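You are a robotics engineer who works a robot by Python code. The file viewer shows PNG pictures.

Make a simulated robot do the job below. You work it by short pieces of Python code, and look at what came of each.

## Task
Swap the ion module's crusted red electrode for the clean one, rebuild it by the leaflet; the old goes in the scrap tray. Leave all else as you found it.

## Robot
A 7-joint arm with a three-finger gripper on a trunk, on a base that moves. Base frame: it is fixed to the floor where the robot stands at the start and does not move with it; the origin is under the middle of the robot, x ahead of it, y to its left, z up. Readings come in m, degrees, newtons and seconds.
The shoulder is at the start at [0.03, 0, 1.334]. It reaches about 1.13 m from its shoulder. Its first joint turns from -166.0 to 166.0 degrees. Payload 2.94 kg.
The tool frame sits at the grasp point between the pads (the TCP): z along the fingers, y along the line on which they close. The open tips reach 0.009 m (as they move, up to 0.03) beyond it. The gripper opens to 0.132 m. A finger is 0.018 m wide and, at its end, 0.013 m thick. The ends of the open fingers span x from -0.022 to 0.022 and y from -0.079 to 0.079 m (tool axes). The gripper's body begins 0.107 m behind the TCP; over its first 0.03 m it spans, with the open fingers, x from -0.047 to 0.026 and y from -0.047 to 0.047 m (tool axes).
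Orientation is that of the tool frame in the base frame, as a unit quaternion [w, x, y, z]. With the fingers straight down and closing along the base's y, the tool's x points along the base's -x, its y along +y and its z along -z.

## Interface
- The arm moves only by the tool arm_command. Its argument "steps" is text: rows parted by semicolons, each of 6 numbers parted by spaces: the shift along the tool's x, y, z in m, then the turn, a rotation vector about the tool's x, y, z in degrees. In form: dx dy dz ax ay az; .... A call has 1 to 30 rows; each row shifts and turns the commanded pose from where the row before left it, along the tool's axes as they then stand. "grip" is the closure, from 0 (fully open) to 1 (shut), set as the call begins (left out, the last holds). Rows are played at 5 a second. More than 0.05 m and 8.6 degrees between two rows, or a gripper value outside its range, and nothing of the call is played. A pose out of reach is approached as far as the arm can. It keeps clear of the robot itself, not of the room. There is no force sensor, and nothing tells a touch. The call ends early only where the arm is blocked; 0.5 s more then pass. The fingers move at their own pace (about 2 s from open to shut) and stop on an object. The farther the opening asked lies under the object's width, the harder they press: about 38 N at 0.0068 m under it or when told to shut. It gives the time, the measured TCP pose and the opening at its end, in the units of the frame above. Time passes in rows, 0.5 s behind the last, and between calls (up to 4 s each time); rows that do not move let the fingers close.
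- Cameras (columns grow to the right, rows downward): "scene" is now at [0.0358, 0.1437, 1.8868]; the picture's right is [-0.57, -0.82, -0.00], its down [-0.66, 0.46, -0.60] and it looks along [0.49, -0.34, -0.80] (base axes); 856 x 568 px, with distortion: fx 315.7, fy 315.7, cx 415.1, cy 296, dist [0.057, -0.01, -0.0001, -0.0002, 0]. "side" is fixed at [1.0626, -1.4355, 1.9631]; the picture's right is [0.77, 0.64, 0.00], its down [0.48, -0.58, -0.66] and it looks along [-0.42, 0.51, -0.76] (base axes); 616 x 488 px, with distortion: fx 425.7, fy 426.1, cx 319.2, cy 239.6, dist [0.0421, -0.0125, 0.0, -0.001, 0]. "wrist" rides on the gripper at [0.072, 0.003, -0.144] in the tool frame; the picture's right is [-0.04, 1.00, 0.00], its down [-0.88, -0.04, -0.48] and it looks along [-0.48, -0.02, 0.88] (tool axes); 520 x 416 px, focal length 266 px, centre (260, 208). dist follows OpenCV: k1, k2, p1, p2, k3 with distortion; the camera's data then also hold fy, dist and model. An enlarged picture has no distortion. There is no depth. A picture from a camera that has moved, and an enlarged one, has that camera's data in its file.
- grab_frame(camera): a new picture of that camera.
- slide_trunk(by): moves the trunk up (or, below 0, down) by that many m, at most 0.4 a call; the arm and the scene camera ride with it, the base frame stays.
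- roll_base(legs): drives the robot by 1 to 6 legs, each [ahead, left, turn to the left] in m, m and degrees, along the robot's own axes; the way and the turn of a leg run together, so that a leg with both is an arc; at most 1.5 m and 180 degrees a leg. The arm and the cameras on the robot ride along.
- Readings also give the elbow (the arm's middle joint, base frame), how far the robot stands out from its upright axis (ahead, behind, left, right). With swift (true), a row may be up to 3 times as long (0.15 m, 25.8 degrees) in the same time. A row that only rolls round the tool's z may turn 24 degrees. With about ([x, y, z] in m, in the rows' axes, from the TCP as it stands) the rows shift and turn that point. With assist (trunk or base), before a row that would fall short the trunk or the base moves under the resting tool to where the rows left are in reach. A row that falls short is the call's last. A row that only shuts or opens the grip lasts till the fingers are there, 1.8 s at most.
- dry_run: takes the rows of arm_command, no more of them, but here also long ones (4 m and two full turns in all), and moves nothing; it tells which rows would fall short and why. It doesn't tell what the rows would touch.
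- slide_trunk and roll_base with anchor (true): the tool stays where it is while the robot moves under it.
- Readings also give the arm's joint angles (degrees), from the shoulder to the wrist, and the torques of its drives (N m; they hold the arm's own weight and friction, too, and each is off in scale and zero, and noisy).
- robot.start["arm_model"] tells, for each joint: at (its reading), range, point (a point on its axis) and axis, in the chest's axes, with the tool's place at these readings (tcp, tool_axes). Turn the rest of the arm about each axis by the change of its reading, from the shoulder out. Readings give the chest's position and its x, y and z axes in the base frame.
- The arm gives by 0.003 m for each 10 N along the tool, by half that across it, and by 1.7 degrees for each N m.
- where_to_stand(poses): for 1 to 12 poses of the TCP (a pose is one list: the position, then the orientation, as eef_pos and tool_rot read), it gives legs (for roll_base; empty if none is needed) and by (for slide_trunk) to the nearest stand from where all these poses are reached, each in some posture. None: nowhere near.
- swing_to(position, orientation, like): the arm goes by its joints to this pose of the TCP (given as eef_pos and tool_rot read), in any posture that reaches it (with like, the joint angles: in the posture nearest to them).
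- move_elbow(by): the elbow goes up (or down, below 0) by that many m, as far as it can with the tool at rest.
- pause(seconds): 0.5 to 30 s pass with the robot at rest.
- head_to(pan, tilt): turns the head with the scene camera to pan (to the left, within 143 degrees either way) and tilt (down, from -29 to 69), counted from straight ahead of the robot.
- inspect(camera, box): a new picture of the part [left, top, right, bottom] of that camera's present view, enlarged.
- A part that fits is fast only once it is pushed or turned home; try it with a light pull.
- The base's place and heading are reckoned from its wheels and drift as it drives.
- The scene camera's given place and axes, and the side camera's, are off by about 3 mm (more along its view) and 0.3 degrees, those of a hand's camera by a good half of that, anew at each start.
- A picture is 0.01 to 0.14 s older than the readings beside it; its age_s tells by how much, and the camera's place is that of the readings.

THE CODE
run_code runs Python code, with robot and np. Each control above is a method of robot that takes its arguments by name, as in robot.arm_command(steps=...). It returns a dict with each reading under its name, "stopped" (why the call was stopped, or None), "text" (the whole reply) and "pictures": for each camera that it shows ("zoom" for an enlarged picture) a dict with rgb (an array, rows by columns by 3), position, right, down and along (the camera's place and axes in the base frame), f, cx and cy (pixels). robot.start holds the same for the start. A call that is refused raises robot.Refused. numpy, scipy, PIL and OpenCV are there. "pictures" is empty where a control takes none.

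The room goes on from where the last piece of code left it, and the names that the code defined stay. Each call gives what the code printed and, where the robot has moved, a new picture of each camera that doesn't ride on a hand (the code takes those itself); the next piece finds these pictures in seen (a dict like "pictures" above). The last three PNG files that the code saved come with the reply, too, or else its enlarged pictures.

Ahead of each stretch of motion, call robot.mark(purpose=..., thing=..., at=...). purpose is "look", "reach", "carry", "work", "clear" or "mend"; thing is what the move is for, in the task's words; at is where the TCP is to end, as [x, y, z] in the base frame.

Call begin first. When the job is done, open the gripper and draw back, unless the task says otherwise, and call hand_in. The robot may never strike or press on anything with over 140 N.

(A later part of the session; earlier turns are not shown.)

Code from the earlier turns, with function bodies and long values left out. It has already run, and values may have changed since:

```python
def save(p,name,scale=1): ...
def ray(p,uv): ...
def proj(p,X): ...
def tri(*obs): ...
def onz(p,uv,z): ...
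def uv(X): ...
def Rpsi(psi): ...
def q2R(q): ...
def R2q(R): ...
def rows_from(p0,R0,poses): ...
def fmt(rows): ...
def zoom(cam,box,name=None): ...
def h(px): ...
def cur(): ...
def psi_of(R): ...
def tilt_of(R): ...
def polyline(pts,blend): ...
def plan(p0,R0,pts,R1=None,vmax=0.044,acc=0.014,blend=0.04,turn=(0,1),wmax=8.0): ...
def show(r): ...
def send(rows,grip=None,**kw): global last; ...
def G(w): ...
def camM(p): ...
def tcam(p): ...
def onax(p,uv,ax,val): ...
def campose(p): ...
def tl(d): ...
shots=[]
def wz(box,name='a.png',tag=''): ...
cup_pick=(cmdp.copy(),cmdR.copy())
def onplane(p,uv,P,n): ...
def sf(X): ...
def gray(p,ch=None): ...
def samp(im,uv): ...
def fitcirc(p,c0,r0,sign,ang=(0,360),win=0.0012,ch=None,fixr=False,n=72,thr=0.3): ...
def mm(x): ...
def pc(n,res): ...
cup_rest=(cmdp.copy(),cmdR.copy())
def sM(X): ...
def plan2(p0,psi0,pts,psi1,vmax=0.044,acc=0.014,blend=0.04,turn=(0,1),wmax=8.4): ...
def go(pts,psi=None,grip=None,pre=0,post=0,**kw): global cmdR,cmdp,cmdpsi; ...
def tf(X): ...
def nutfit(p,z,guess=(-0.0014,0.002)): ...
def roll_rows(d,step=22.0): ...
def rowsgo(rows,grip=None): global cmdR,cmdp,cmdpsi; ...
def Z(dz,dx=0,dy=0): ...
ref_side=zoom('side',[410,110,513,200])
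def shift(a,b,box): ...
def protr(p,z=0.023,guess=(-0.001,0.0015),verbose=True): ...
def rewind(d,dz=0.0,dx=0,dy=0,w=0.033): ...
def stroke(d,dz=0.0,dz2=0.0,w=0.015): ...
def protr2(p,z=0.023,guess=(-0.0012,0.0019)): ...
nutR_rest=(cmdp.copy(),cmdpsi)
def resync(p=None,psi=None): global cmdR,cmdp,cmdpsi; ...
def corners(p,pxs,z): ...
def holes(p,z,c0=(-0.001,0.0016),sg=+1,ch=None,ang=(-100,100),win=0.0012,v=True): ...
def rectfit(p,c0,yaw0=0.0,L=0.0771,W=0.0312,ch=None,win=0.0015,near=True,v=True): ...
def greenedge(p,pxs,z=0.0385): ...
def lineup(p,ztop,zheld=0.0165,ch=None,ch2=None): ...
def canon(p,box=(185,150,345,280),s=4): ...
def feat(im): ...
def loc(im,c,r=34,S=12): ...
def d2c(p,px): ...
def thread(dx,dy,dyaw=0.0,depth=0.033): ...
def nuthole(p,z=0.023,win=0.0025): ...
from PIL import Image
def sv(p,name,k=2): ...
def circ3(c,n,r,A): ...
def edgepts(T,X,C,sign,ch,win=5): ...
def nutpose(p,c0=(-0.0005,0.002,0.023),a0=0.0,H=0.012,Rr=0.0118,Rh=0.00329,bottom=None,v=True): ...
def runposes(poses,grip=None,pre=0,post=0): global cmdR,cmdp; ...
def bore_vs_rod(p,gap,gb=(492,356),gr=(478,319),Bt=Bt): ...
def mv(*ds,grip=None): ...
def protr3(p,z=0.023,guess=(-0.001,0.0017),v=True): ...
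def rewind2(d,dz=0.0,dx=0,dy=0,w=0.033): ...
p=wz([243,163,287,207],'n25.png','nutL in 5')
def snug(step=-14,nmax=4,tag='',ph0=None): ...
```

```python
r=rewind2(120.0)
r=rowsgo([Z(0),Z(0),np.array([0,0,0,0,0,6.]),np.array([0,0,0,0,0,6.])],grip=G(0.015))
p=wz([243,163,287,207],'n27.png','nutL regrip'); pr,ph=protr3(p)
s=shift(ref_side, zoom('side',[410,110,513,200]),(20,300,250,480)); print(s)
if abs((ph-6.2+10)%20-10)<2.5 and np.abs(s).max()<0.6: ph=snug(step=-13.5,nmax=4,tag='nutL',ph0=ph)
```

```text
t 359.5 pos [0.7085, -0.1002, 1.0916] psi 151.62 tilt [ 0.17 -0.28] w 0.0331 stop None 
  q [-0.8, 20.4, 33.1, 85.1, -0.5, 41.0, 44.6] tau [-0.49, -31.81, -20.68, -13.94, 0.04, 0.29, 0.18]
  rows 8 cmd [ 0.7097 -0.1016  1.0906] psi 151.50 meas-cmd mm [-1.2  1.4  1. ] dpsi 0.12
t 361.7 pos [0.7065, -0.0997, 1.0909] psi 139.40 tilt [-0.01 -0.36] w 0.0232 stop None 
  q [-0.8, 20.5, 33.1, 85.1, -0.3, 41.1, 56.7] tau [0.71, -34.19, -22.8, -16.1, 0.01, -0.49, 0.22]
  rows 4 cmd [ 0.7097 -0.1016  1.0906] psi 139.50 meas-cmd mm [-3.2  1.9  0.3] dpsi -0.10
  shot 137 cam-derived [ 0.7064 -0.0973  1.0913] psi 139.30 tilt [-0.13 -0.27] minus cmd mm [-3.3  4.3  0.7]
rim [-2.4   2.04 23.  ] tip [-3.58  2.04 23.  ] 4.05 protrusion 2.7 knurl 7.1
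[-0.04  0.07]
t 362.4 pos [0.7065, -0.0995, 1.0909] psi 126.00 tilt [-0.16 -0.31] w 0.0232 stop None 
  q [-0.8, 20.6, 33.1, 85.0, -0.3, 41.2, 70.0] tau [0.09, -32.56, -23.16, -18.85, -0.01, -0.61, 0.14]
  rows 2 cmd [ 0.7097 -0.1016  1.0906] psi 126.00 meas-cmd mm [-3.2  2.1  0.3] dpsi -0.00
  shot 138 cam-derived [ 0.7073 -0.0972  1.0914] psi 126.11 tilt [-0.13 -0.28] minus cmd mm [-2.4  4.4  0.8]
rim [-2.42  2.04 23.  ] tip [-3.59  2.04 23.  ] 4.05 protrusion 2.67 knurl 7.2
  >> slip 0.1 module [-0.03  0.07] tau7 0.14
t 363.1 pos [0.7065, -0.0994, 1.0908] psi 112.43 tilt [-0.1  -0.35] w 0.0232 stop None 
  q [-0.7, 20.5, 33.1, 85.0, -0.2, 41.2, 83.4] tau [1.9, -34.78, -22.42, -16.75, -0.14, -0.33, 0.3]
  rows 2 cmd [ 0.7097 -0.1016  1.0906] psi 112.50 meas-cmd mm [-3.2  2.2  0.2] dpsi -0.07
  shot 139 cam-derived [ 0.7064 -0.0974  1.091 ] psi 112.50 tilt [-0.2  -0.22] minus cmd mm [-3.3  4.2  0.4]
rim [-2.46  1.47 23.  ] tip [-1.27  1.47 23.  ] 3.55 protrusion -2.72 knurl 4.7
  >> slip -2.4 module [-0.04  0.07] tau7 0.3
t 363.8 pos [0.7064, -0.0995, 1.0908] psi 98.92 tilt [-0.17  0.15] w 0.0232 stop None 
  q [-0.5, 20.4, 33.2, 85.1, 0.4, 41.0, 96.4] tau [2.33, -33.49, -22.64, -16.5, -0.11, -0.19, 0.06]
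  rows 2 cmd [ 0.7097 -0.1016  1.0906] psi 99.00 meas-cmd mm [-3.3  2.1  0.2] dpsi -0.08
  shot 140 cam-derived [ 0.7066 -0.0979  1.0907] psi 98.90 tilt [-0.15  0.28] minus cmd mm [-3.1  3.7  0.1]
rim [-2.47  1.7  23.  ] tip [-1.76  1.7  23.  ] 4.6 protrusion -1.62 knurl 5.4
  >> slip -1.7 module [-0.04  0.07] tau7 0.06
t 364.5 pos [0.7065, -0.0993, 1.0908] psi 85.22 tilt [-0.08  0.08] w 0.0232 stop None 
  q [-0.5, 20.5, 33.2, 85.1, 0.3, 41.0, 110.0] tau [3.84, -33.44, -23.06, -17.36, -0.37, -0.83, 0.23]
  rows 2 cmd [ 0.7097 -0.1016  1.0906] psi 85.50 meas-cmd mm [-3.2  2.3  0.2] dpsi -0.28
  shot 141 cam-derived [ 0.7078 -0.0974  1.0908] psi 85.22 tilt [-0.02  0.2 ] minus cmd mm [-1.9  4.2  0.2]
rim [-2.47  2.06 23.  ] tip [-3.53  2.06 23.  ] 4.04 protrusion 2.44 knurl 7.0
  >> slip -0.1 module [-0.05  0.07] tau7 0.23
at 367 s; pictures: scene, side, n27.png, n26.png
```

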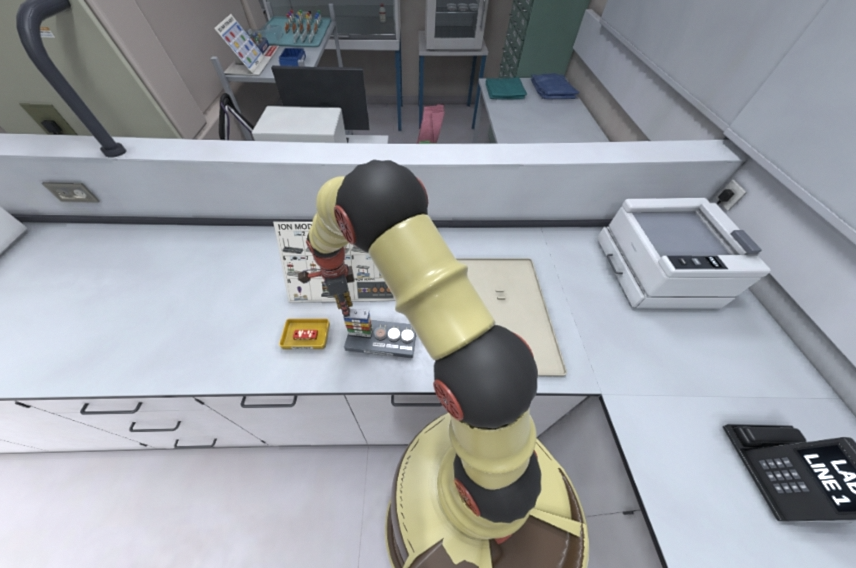

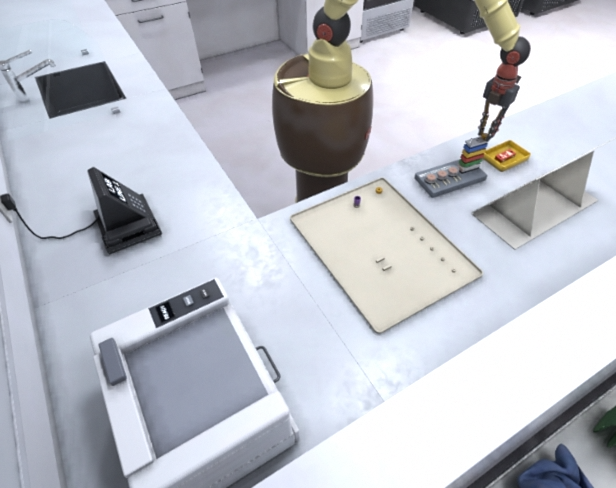

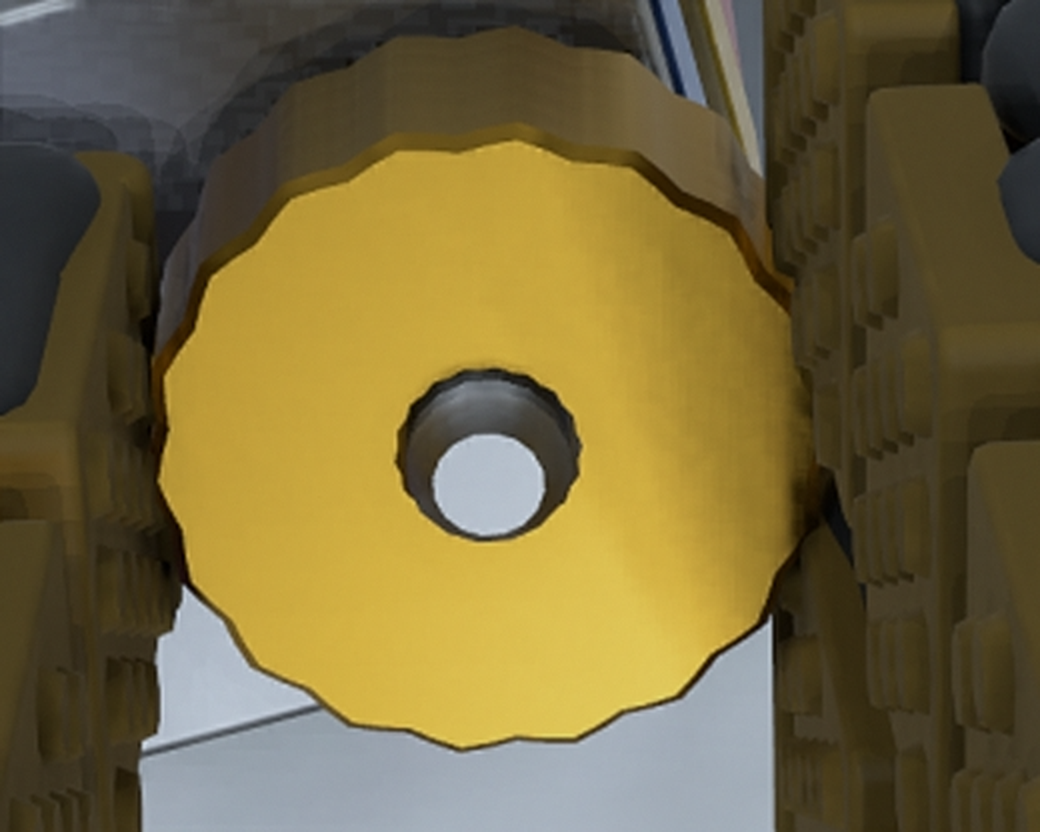

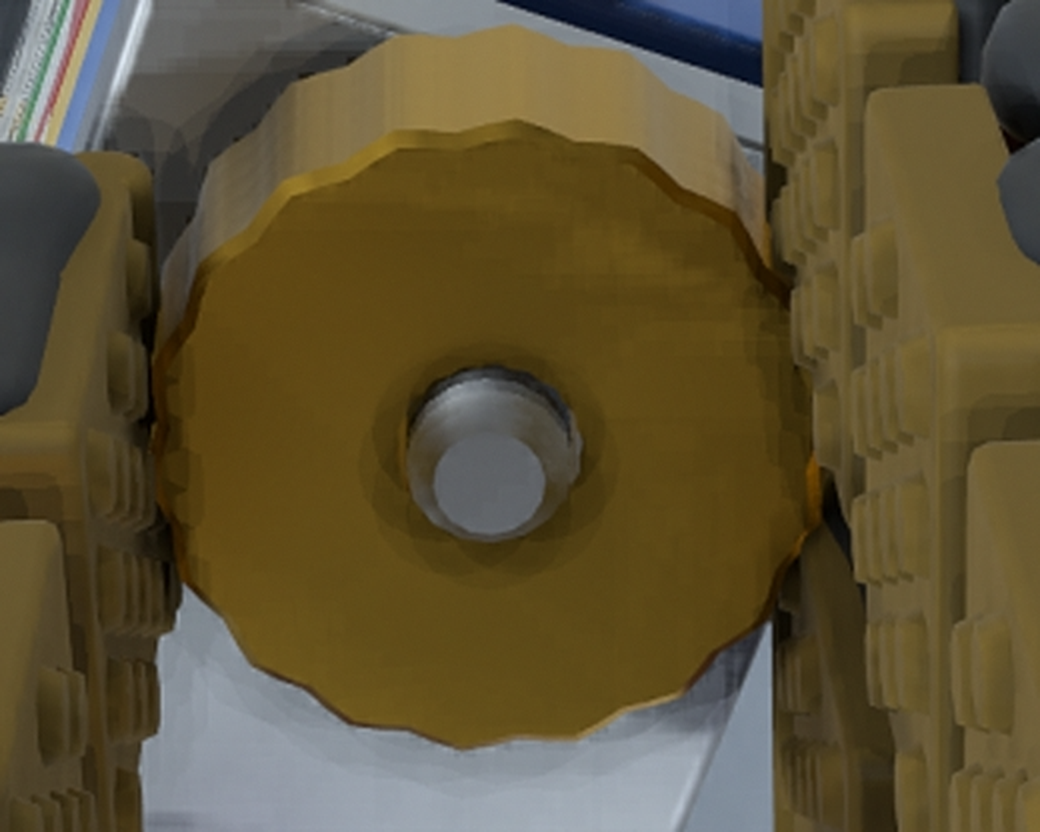

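```python
def prof(p,y):
    T=tcam(p); xs=np.linspace(-0.008,0.004,241)
    out=[]
    for ch in ((1,0,0),(0,0,1)):
        im=gray(T,ch); I=np.mean([samp(im,proj(T,np.stack([xs,0*xs+y+dy,0*xs+0.023],1))) for dy in np.linspace(-0.0004,0.0004,5)],0); out.append(I)
    return xs,out
W=Image.new('RGB',(5*330,3*330))
for k,i in enumerate([128,129,130,131,132,133,134,135,136,137,138,139,140,141]):
    pp=shots[i][1]; im=np.asarray(pp['rgb']).astype(np.uint8)
    W.paste(Image.fromarray(im[170:280,185:295]).resize((330,330),Image.BICUBIC),((k%5)*330,(k//5)*330))
    T=tcam(pp); y0=0.0013 if 129<=i<=136 else 0.002
    t=fitcirc(T,[-0.0033 if i<137 else -0.0036,y0,0.023],0.00202,0,win=0.0003,ch=(0,0,1),fixr=True)
    hh=fitcirc(T,[-0.0022,t[0][1],0.023],0.0033,+1,win=0.0004,ch=(1,0,0),ang=(-50,50),fixr=True)
    print(i,shots[i][0],'psi %.0f'%psi_of(shots[i][3]),'tip',mm(t[0]),mm(t[2]),'hole(far edge)',mm(hh[0]),mm(hh[2]),'protr %.2f'%((hh[0][0]-t[0][0])/0.434*1000))
W.save('tips.png')
```

```text
128 nutL in 4 psi 32 tip [-2.96  1.94 23.  ] 0.01 hole(far edge) [-1.96  1.96 23.  ] 0.03 protr 2.30
129 nutL in 5 psi 128 tip [-3.24  1.3  23.  ] 0.01 hole(far edge) [-2.11  1.34 23.  ] 0.03 protr 2.61
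130 nutL snug 0 psi 114 tip [-3.25  1.29 23.  ] 0.01 hole(far edge) [-2.11  1.33 23.  ] 0.03 protr 2.64
131 nutL snug 1 psi 100 tip [-3.31  1.31 23.  ] 0.01 hole(far edge) [-2.12  1.33 23.  ] 0.03 protr 2.72
132 nutL snug 2 psi 86 tip [-3.31  1.32 23.  ] 0.01 hole(far edge) [-2.12  1.36 23.  ] 0.03 protr 2.74
133 nutL snug 3 psi 72 tip [-3.32  1.32 23.  ] 0.01 hole(far edge) [-2.1   1.39 23.  ] 0.03 protr 2.81
134 nutL snug 0 psi 59 tip [-3.34  1.28 23.  ] 0.02 hole(far edge) [-2.1   1.35 23.  ] 0.03 protr 2.85
135 nutL snug 1 psi 45 tip [-3.34  1.31 23.  ] 0.01 hole(far edge) [-2.13  1.35 23.  ] 0.03 protr 2.81
136 nutL snug 2 psi 32 tip [-3.35  1.32 23.  ] 0.01 hole(far edge) [-2.11  1.31 23.  ] 0.03 protr 2.87
137 nutL regrip psi 140 tip [-3.58  2.04 23.  ] 0.01 hole(far edge) [-2.29  2.07 23.  ] 0.03 protr 2.97
138 nutL snug 0 psi 126 tip [-3.59  2.04 23.  ] 0.01 hole(far edge) [-2.27  2.05 23.  ] 0.03 protr 3.05
139 nutL snug 1 psi 113 tip [-3.61  2.04 23.  ] 0.01 hole(far edge) [-2.25  2.05 23.  ] 0.02 protr 3.13
140 nutL snug 2 psi 99 tip [-3.57  2.06 23.  ] 0.04 hole(far edge) [-2.17  2.1  23.  ] 0.03 protr 3.22
141 nutL snug 3 psi 86 tip [-3.53  2.06 23.  ] 0.01 hole(far edge) [-2.16  2.08 23.  ] 0.03 protr 3.16
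at 367 s; pictures: tips.png
```

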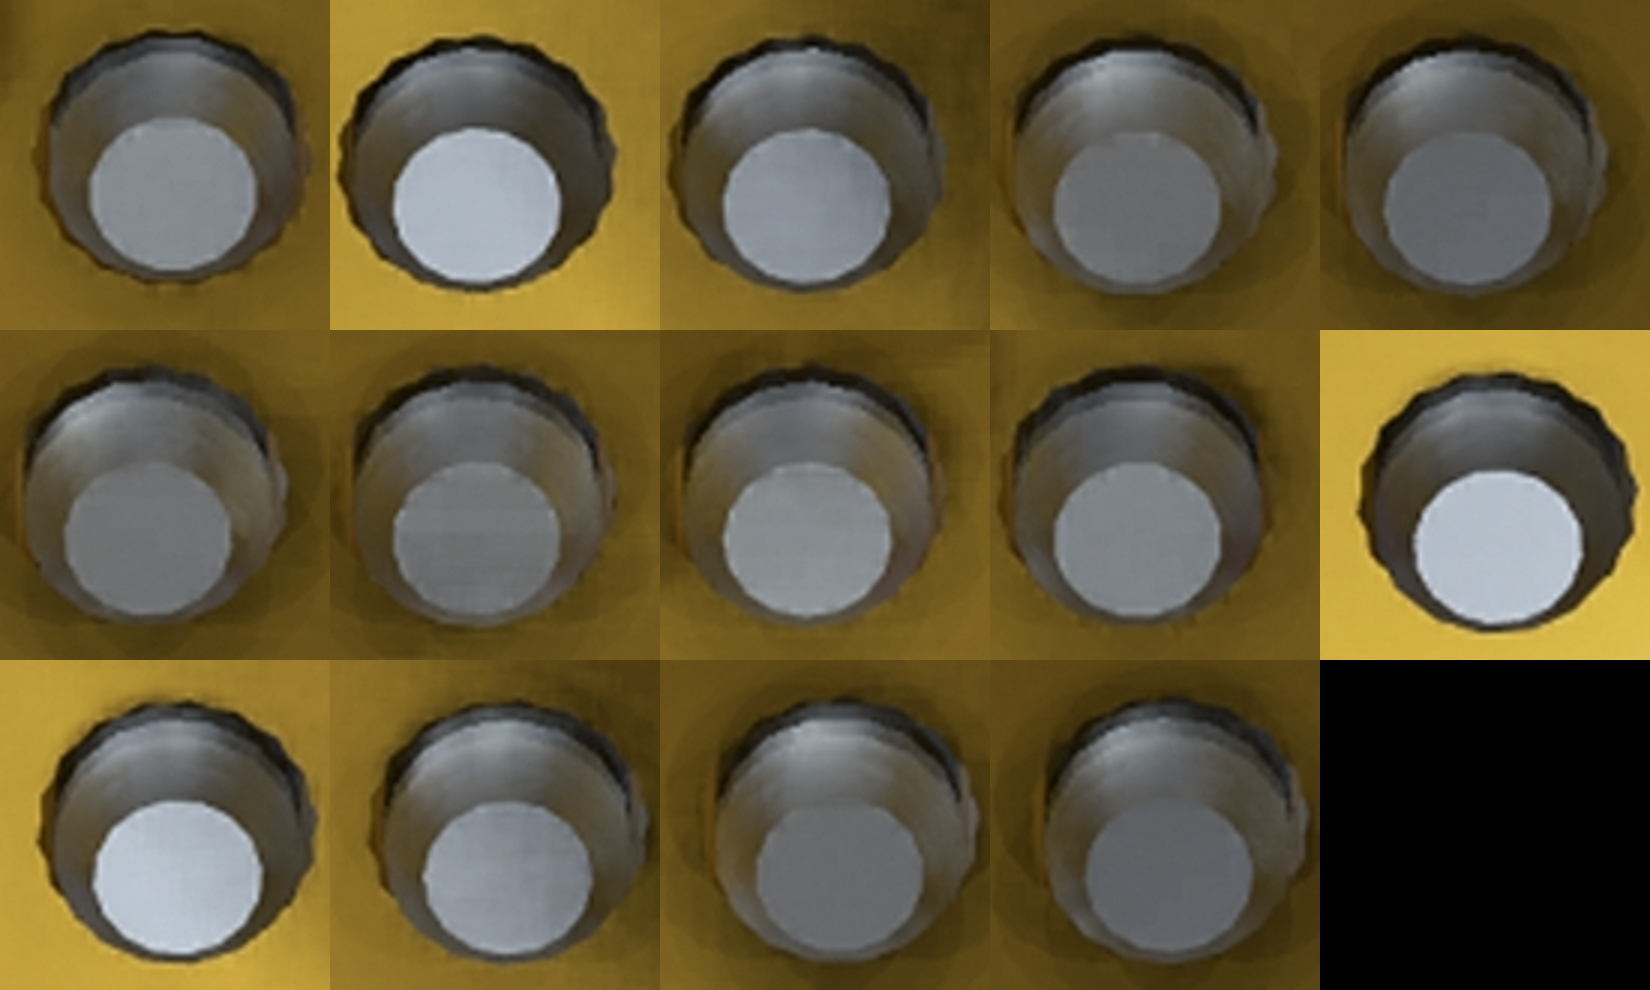

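```python
for i in (8,9,10,11,23,24):
    T=tcam(shots[i][1]); g={8:(-2.15,2.13),9:(-2.58,1.9),10:(-1.74,1.49),11:(-0.87,1.47),23:(-1.73,1.32),24:(-0.91,1.43)}[i]
    t=fitcirc(T,[g[0]/1000,g[1]/1000,0.023],0.00202,0,win=0.0003,ch=(0,0,1),fixr=True)
    hh=fitcirc(T,[t[0][0]+0.001,t[0][1],0.023],0.0033,+1,win=0.0005,ch=(1,0,0),ang=(-50,50),fixr=True)
    print(i,shots[i][0],'tip',mm(t[0]),mm(t[2]),'hole(far edge)',mm(hh[0]),mm(hh[2]),'protr %.2f'%((hh[0][0]-t[0][0])/0.434*1000))
zn=zoom('side',[452,105,512,165],'n28.png')
A=np.asarray(Image.open('n17.png').convert('RGB')); B=np.asarray(Image.open('n28.png').convert('RGB')); print(A.shape,B.shape)
import cv2
def sh(A,B,box):
    a=cv2.cvtColor(A[box[1]:box[3],box[0]:box[2]],cv2.COLOR_RGB2GRAY).astype(np.float32); b=cv2.cvtColor(B[box[1]:box[3],box[0]:box[2]],cv2.COLOR_RGB2GRAY).astype(np.float32)
    w=np.eye(2,3,dtype=np.float32); _,w=cv2.findTransformECC(a,b,w,cv2.MOTION_TRANSLATION,(3,100,1e-6),None,3); return w[:,2].round(2)
print('plate right end',sh(A,B,(160,280,205,345)),'rod',sh(A,B,(205,262,240,300)),'spigot',sh(A,B,(255,265,290,300)),'Li',sh(A,B,(150,330,230,390)),'Li left',sh(A,B,(320,305,365,345)))
W=Image.new('RGB',(1500,750)); W.paste(Image.fromarray(A[200:450,140:390]).resize((750,750),Image.BICUBIC),(0,0)); W.paste(Image.fromarray(B[200:450,140:390]).resize((750,750),Image.BICUBIC),(750,0)); W.save('cmp.png')
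zs2=zoom('scene',[335,298,385,343],'n29.png')
```

```text
8 at nut R open tip [-2.14  2.13 23.  ] 0.02 hole(far edge) [-0.99  2.14 23.  ] 0.03 protr 2.66
9 nut R closed tip [-2.58  1.9  23.  ] 0.03 hole(far edge) [-1.43  1.91 23.  ] 0.04 protr 2.65
10 nut R 60 tip [-1.73  1.5  23.  ] 0.03 hole(far edge) [-0.54  1.56 23.  ] 0.04 protr 2.73
11 nut R 320 tip [-0.87  1.47 23.  ] 0.03 hole(far edge) [-0.14  1.49 23.  ] 0.04 protr 1.69
23 at nut L open tip [-1.72  1.32 23.  ] 0.03 hole(far edge) [-0.58  1.33 23.  ] 0.04 protr 2.64
24 nut L stroke tip [-0.91  1.43 23.  ] 0.02 hole(far edge) [-0.21  1.44 23.  ] 0.03 protr 1.60
(488, 616, 3) (488, 616, 3)
plate right end [ 1.93 -3.24] rod [ 0.32 -0.84] spigot [ 0.8  -3.02] Li [ 0.74 -2.59] Li left [-0.21 -1.84]
at 368 s; pictures: n28.png, cmp.png, n29.png
```

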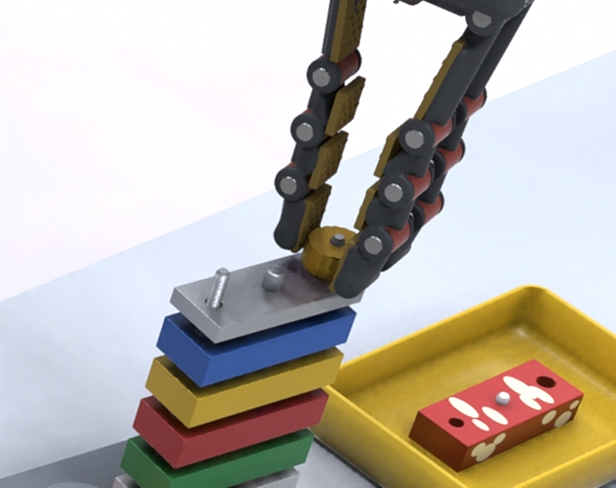

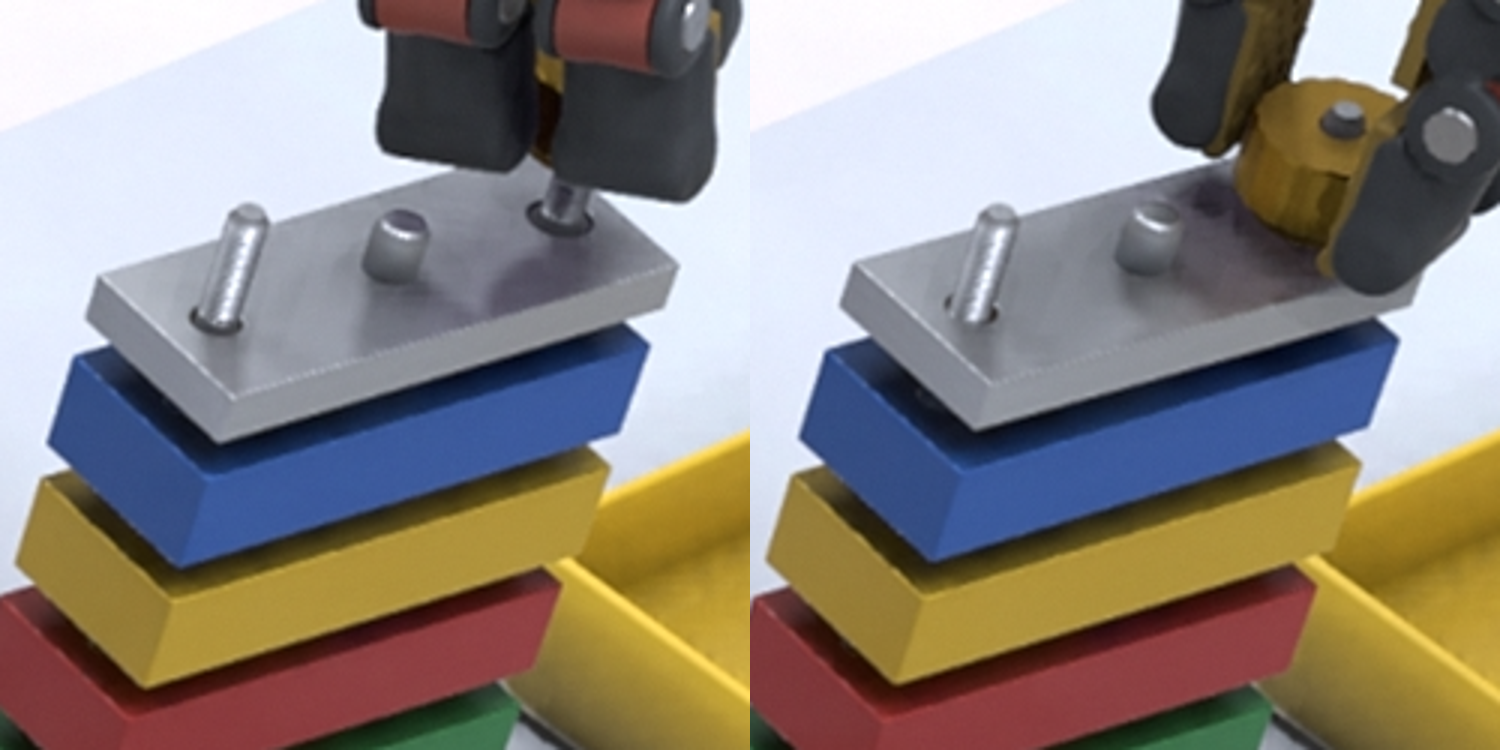

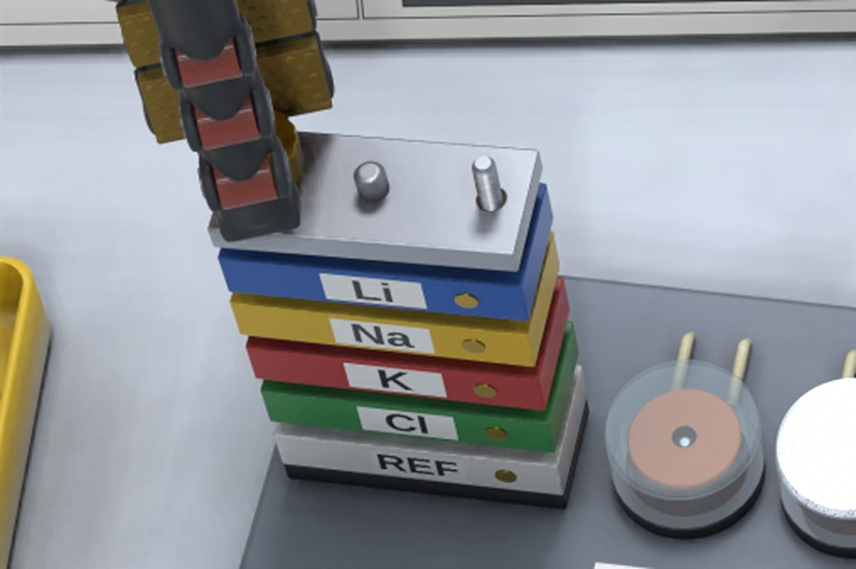

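```python
def protr4(p,guess=(-0.003,0.0017),v=True):
    T=tcam(p); best=None
    for dx in (-0.0008,0,0.0008,0.0016,0.0024):
      for dy in (-0.0004,0.0003):
        t=fitcirc(T,[guess[0]+dx,guess[1]+dy,0.023],0.00202,0,win=0.0005,ch=(0,0,1),fixr=True)
        t=fitcirc(T,t[0],0.00202,0,win=0.0003,ch=(0,0,1)); sc=t[2]+abs(t[1]-0.00202)
        if best is None or sc<best[0]: best=(sc,t)
    t=best[1]
    im=gray(T,(1,0,-1)); xs=np.linspace(0.0021,0.0065,89); I=samp(im,proj(T,t[0]+np.outer(xs,[1,0,0]))); x0=xs[np.gradient(I).argmax()]-0.0033
    hh=fitcirc(T,t[0]+[x0,0,0],0.0033,+1,win=0.0004,ch=(1,0,0),ang=(-50,50),fixr=True)
    pr=(hh[0][0]-t[0][0])/0.434
    im=gray(T,(1,0,-1)); c=np.array([hh[0][0]-0.0002,t[0][1],0.023]); ang=np.arange(120,240,0.5); A=np.radians(ang); D=np.stack([np.cos(A),np.sin(A),0*A],1); tt=np.linspace(-0.0009,0.0009,61)
    X=c+D[:,None,:]*(0.0118+tt)[None,:,None]; I=samp(im,proj(T,X.reshape(-1,3))).reshape(len(A),-1); rr=tt[(-np.gradient(I,axis=1)).argmax(1)]
    rr=rr-np.polyval(np.polyfit(ang,rr,3),ang); ph=np.degrees(np.angle((rr*np.exp(18j*A)).sum()))/18%20
    if v: print('tip',mm(t[0]),mm(2*t[1]),mm(t[2]),'hole',mm(hh[0]),'protrusion',mm(pr),'knurl %.1f'%ph)
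    return pr,ph
for i in (123,125,126,127,128,136,137,139,140,141): protr4(shots[i][1])
robot.mark(purpose='mend',thing='left thumb nut',at=[0.7097,-0.1016,1.0909])
rr=roll_rows(130.0); rr[2][2]=-0.0003
r=rowsgo(rr)
p=wz([243,163,287,207],'n30.png','nutL backed'); protr4(p)
zn=zoom('side',[452,105,512,165],'n31.png'); C=np.asarray(zn['rgb']).astype(np.uint8)
print('plate right end',sh(A,C,(160,280,205,345)),'Li',sh(A,C,(150,330,230,390)),'Li left',sh(A,C,(320,305,365,345)))
```

```text
tip [-0.26  1.44 23.  ] 3.95 0.01 hole [-0.9   1.42 23.  ] protrusion -1.46 knurl 12.3
tip [-1.34  2.22 23.  ] 3.96 0.01 hole [-1.6   2.18 23.  ] protrusion -0.59 knurl 12.2
tip [-1.84  2.07 23.  ] 4.0 0.01 hole [-1.66  2.08 23.  ] protrusion 0.41 knurl 19.4
tip [-1.59  1.46 23.  ] 4.0 0.01 hole [-1.04  1.47 23.  ] protrusion 1.26 knurl 6.4
tip [-2.96  1.94 23.  ] 4.02 0.01 hole [-1.96  1.96 23.  ] protrusion 2.3 knurl 13.6
tip [-3.35  1.32 23.  ] 4.04 0.01 hole [-2.11  1.31 23.  ] protrusion 2.87 knurl 5.9
tip [-3.58  2.04 23.  ] 4.05 0.01 hole [-2.29  2.07 23.  ] protrusion 2.98 knurl 7.1
tip [-3.61  2.04 23.  ] 4.04 0.01 hole [-2.25  2.05 23.  ] protrusion 3.13 knurl 7.0
tip [-3.71  2.   23.  ] 4.24 0.07 hole [-2.17  2.1  23.  ] protrusion 3.53 knurl 6.8
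tip [-3.53  2.06 23.  ] 4.04 0.01 hole [-2.16  2.08 23.  ] protrusion 3.16 knurl 7.0
t 369.8 pos [0.7068, -0.1, 1.092] psi 215.38 tilt [0. 0.] w 0.0232 stop None 
  q [-0.6, 20.4, 33.2, 85.1, 0.1, 40.9, -19.9] tau [-2.08, -32.82, -22.32, -15.28, 0.51, 0.51, 0.15]
  rows 7 cmd [ 0.7097 -0.1016  1.0909] psi 215.50 meas-cmd mm [-2.9  1.6  1.1] dpsi -0.12
  shot 142 cam-derived [ 0.7072 -0.0995  1.0911] psi 215.40 tilt [-0.05 -0.04] minus cmd mm [-2.5  2.1  0.2]
tip [-3.34  2.1  23.  ] 4.04 0.01 hole [-2.17  2.13 23.  ] protrusion 2.69 knurl 6.9
plate right end [ 0.57 -1.97] Li [ 0.42 -1.85] Li left [-0.12 -2.01]
at 370 s; pictures: scene, side, n30.png, n31.png
```

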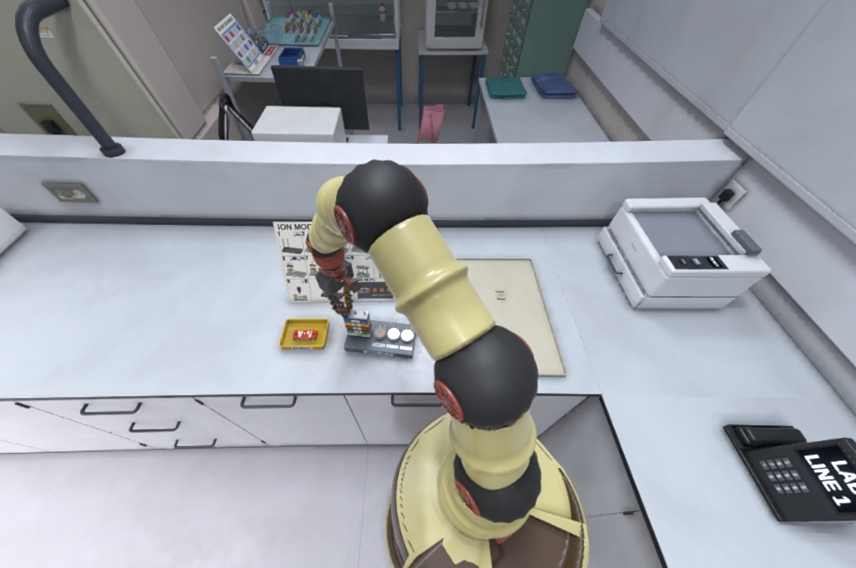

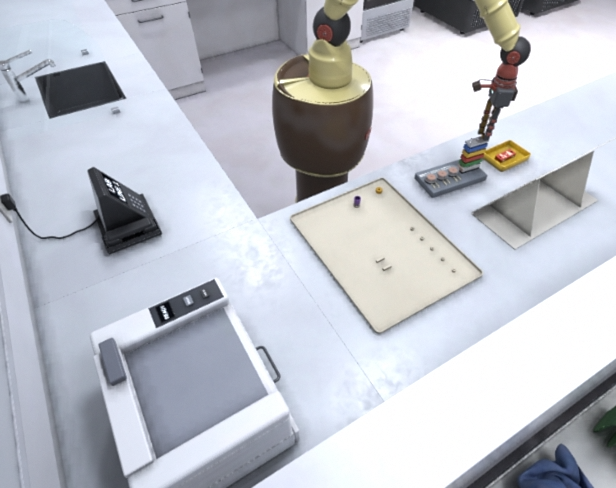

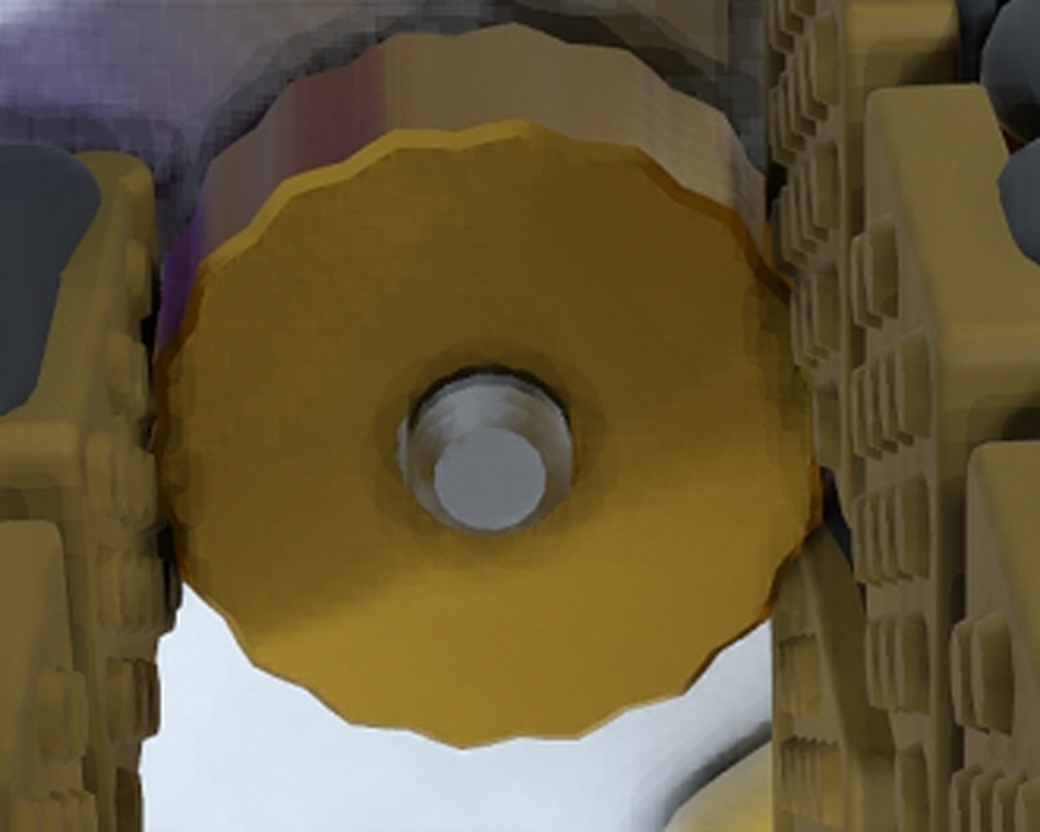

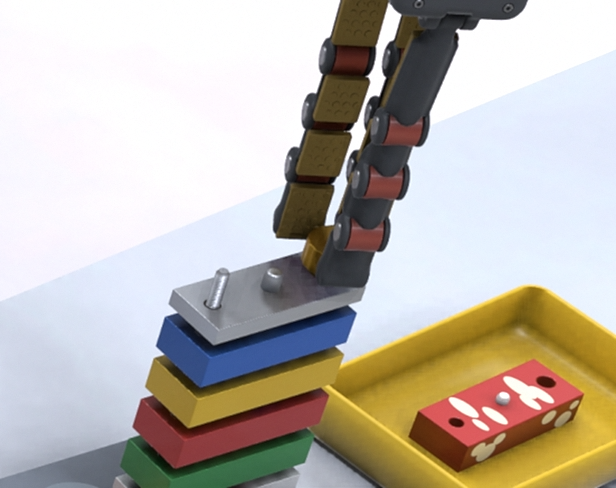

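```python
print(nutR_rest,cup_rest,cup_pick)
robot.mark(purpose='clear',thing='left thumb nut',at=[0.7097,-0.1016,1.125])
r=send([Z(0)],grip=G(0.042))
tgt=np.array([0.4997,-0.4192,0.9392])
robot.mark(purpose='reach',thing='right thumb nut',at=[float(x) for x in tgt])
r=go([[0.7097,-0.1016,1.135],[0.62,-0.24,1.125],[0.4997,-0.4192,1.01],tgt],280.0,acc=0.007,vmax=0.04,turn=(0.04,0.9),blend=0.03)
p=wz([200,115,330,235],'m0.png','at nut R rest'); nuthole(p)
zs3=zoom('scene',[335,298,385,343],'m1.png')
```

```text
(array([ 0.4985, -0.4175,  0.9395]), 200) (array([ 0.4771, -0.5234,  0.9525]), array([[-0.8192, -0.5736,  0.    ],
       [-0.5736,  0.8192,  0.    ],
       [-0.    ,  0.    , -1.    ]])) (array([ 0.6954, -0.1287,  1.102 ]), array([[-0.4571, -0.8894,  0.    ],
       [-0.8894,  0.4571,  0.    ],
       [-0.    ,  0.    , -1.    ]]))
t 370.7 pos [0.707, -0.1003, 1.0921] psi 215.38 tilt [0. 0.] w 0.0421 stop None 
  q [-0.7, 20.3, 33.2, 85.2, 0.1, 41.0, -19.8] tau [0.57, -32.12, -21.65, -15.91, 0.19, 0.22, 0.29]
t 375.3 pos [0.4968, -0.4178, 0.941] psi 279.82 tilt [ 0.09 -0.07] w 0.0421 stop None 
  q [38.7, 13.6, 51.9, 104.2, -0.2, 10.0, -123.3] tau [-0.07, -24.92, -16.92, -5.41, 0.13, 0.25, 0.18]
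  rows 18 cmd [ 0.4997 -0.4192  0.9392] psi 280.00 meas-cmd mm [-2.9  1.4  1.8]
  shot 143 cam-derived [ 0.4962 -0.4172  0.9411] psi 279.98 tilt [ 0.17 -0.21] minus cmd mm [-3.5  2.   1.9]
nut hole c [-3.5  -0.15 23.  ] dia 6.66 res 0.04
nut rim c [-3.27 -0.14 23.  ] dia 24.25 res 0.11
at 375 s; pictures: scene, side, m0.png, m1.png
```

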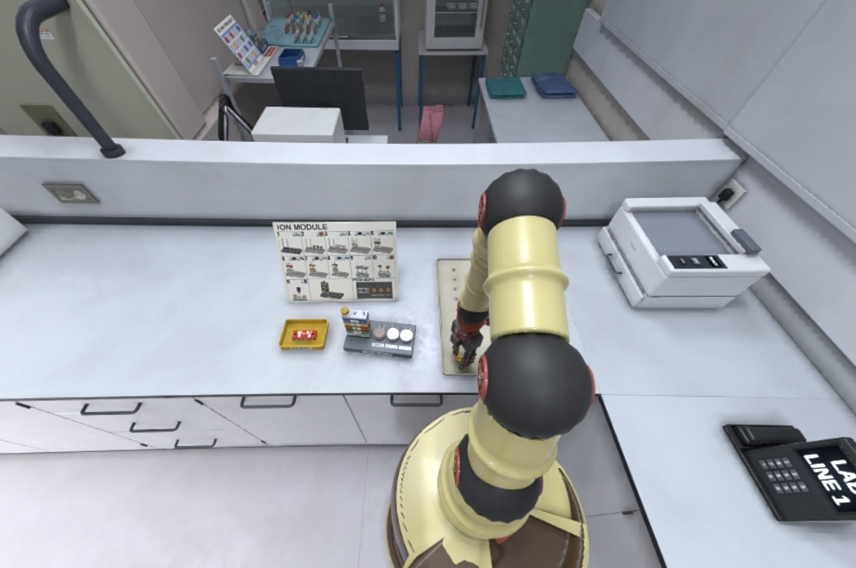

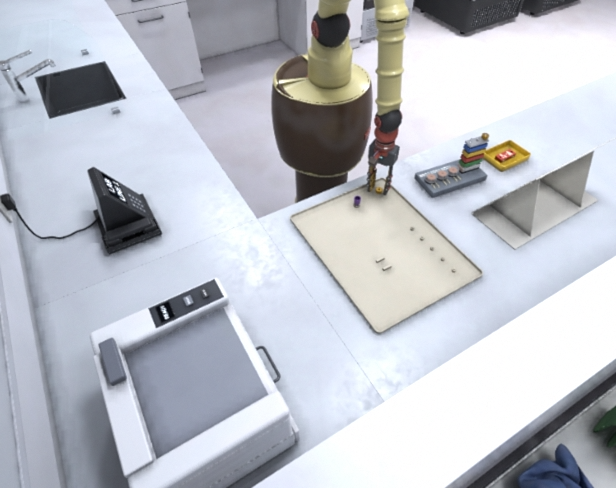

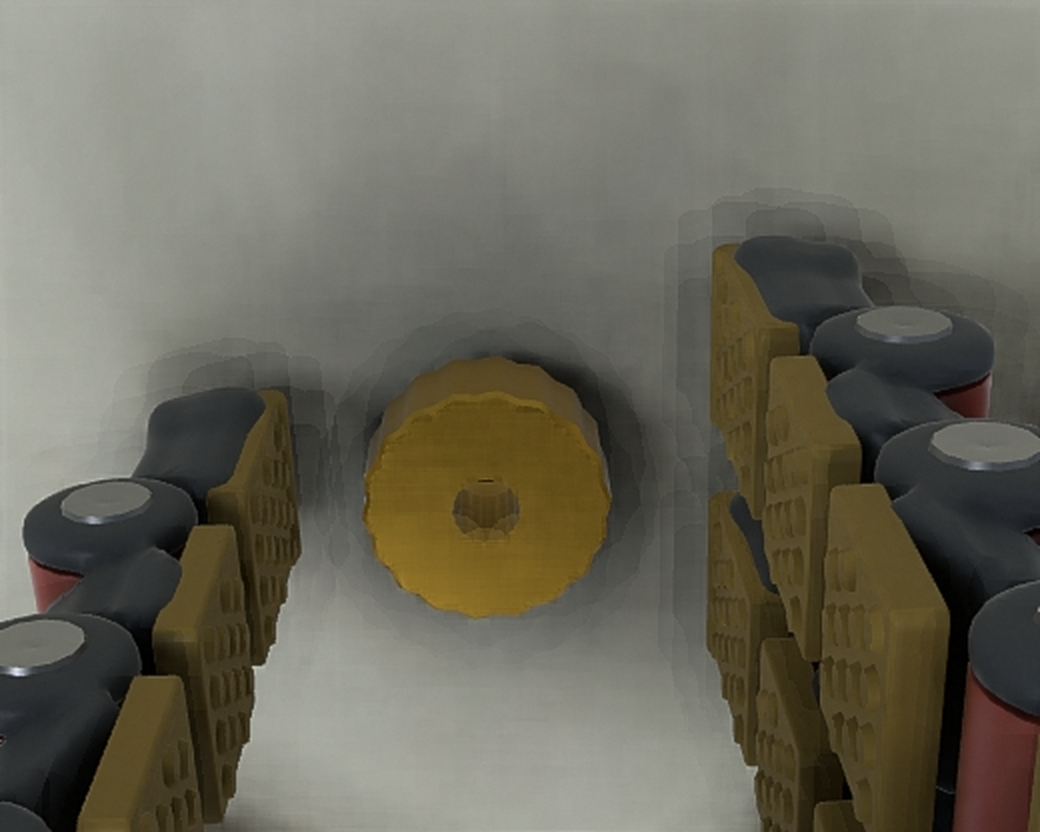

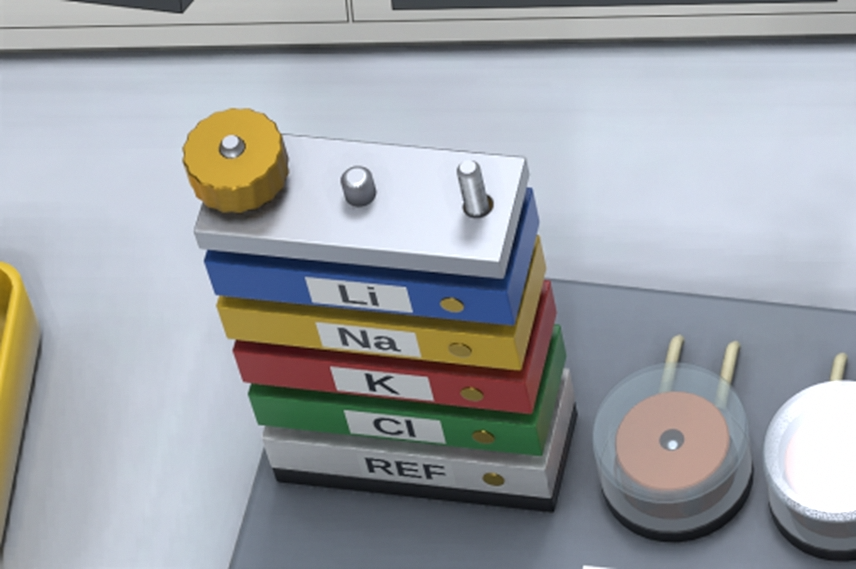

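```python
r=rowsgo([Z(0.0003,-0.0026,-0.0018)]+[Z(0)]*5,grip=G(0.015))
p=wz([200,115,330,235],'m2.png','nutR closed'); nuthole(p)
robot.mark(purpose='carry',thing='right thumb nut',at=[0.6828,-0.1548,1.0945])
r=go([tl([0,0,-0.015])],acc=0.001,vmax=0.003)
p=wz([243,163,287,207],'m3.png','nutR lifted'); nuthole(p)
```

```text
t 376.9 pos [0.4965, -0.4158, 0.9402] psi 279.82 tilt [ 0.01 -0.16] w 0.0228 stop None 
  q [38.3, 13.8, 51.8, 104.0, -0.2, 10.3, -123.0] tau [0.32, -23.78, -16.78, -5.56, 0.14, 0.06, 0.16]
  rows 6 cmd [ 0.501  -0.4163  0.9389] psi 280.00 meas-cmd mm [-4.5  0.5  1.3] dpsi -0.18
  shot 144 cam-derived [ 0.4979 -0.4141  0.9403] psi 279.90 tilt [-0.03 -0.1 ] minus cmd mm [-3.1  2.2  1.4]
nut hole c [-0.51  1.43 23.  ] dia 6.65 res 0.04
nut rim c [-0.54  1.54 23.  ] dia 23.92 res 0.14
t 378.8 pos [0.4979, -0.4149, 0.9537] psi 279.82 tilt [ 0.01 -0.16] w 0.0228 stop None 
  q [38.1, 12.0, 51.0, 105.3, -0.2, 11.6, -122.7] tau [0.07, -23.81, -17.35, -7.13, 0.0, 0.3, 0.17]
  rows 7 cmd [ 0.501  -0.4163  0.9539] psi 280.00 meas-cmd mm [-3.1  1.4 -0.2]
  shot 145 cam-derived [ 0.4988 -0.4136  0.9544] psi 279.97 tilt [ 0.11 -0.21] minus cmd mm [-2.2  2.7  0.5]
nut hole c [-0.52  1.45 23.  ] dia 6.68 res 0.04
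nut rim c [-0.62  1.58 23.  ] dia 23.81 res 0.14
at 379 s; pictures: scene, side, m2.png, m3.png
```

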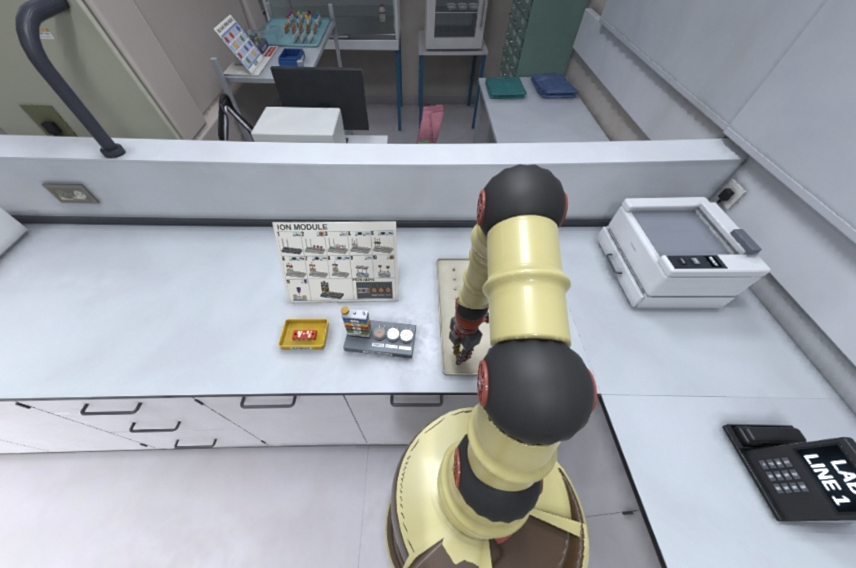

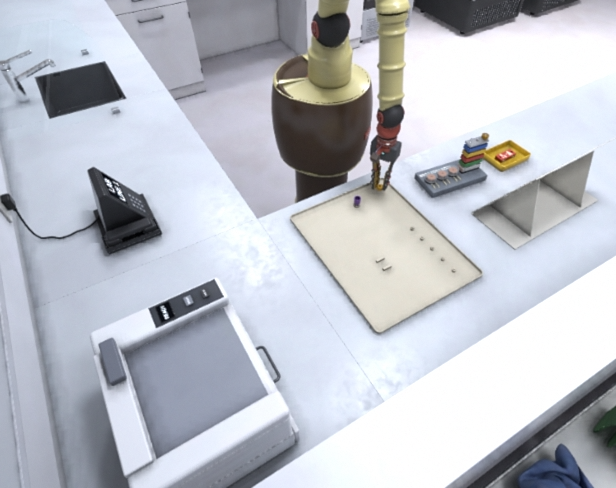

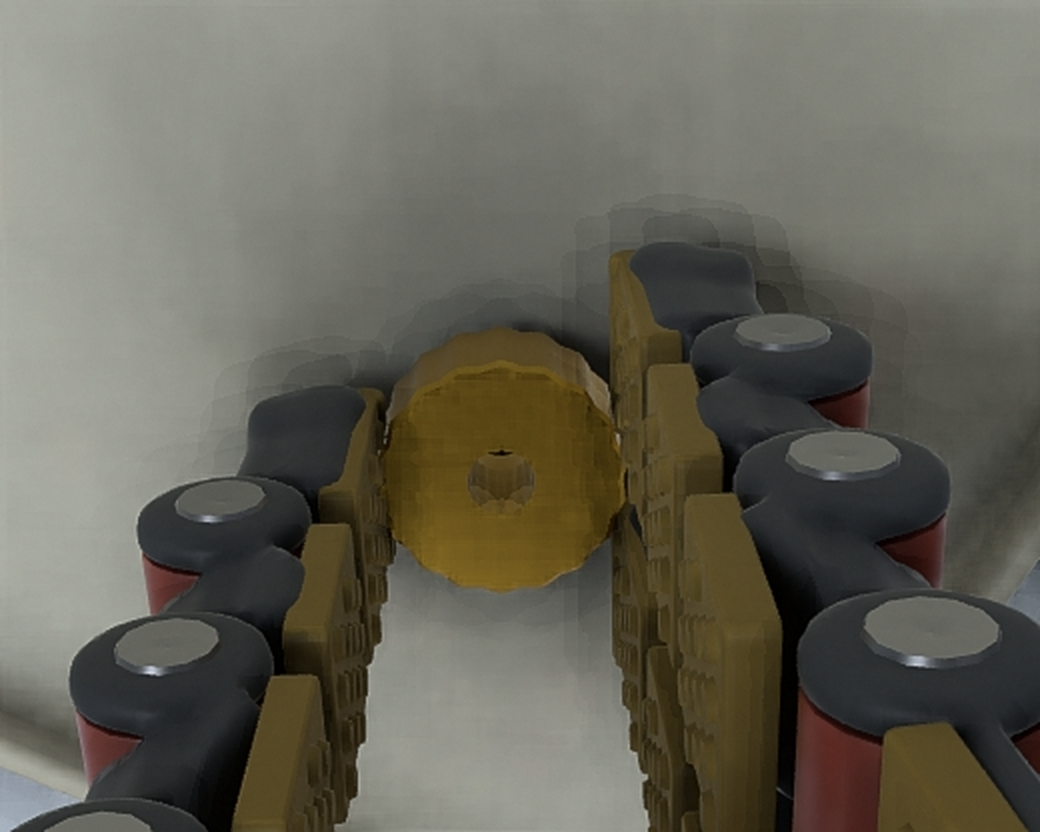

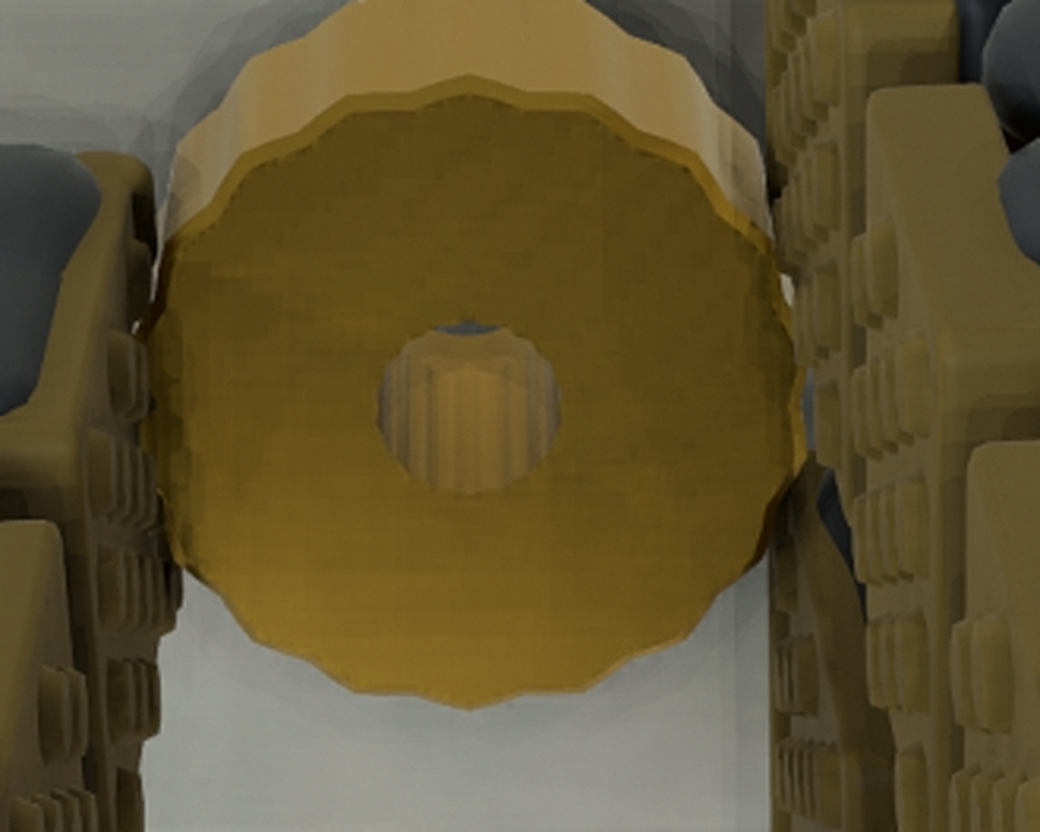

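```python
tgt=np.array([0.6818,-0.1547,1.1108])
pts=[[0.510,-0.40,1.04],[0.62,-0.24,1.138],[0.6818,-0.1547,1.136],tgt]
r=go(pts,355.0,acc=0.005,vmax=0.034,turn=(0.05,0.97),blend=0.03)
p=wz([243,163,287,207],'m4.png','nutR above rod'); nuthole(p)
p2=wz([150,100,350,260],'m5.png','nutR above rod wide')
```

```text
t 383.5 pos [0.6777, -0.1528, 1.1117] psi 354.61 tilt [-0.25 -0.33] w 0.0228 stop None 
  q [3.7, 14.1, 34.0, 91.8, -0.3, 40.0, -163.1] tau [-0.43, -30.35, -20.94, -14.13, 0.1, 0.09, 0.18]
  rows 19 cmd [ 0.6818 -0.1547  1.1108] psi 355.00 meas-cmd mm [-4.1  1.9  0.9]
  shot 146 cam-derived [ 0.6783 -0.1509  1.1102] psi 354.59 tilt [ 0.02 -0.26] minus cmd mm [-3.5  3.8 -0.6]
nut hole c [-0.54  1.44 23.  ] dia 6.65 res 0.04
nut rim c [-0.74  1.53 23.  ] dia 23.43 res 0.13
  shot 147 cam-derived [ 0.6783 -0.1509  1.1102] psi 354.59 tilt [ 0.02 -0.26] minus cmd mm [-3.5  3.8 -0.6]
at 384 s; pictures: scene, side, m4.png, m5.png
```

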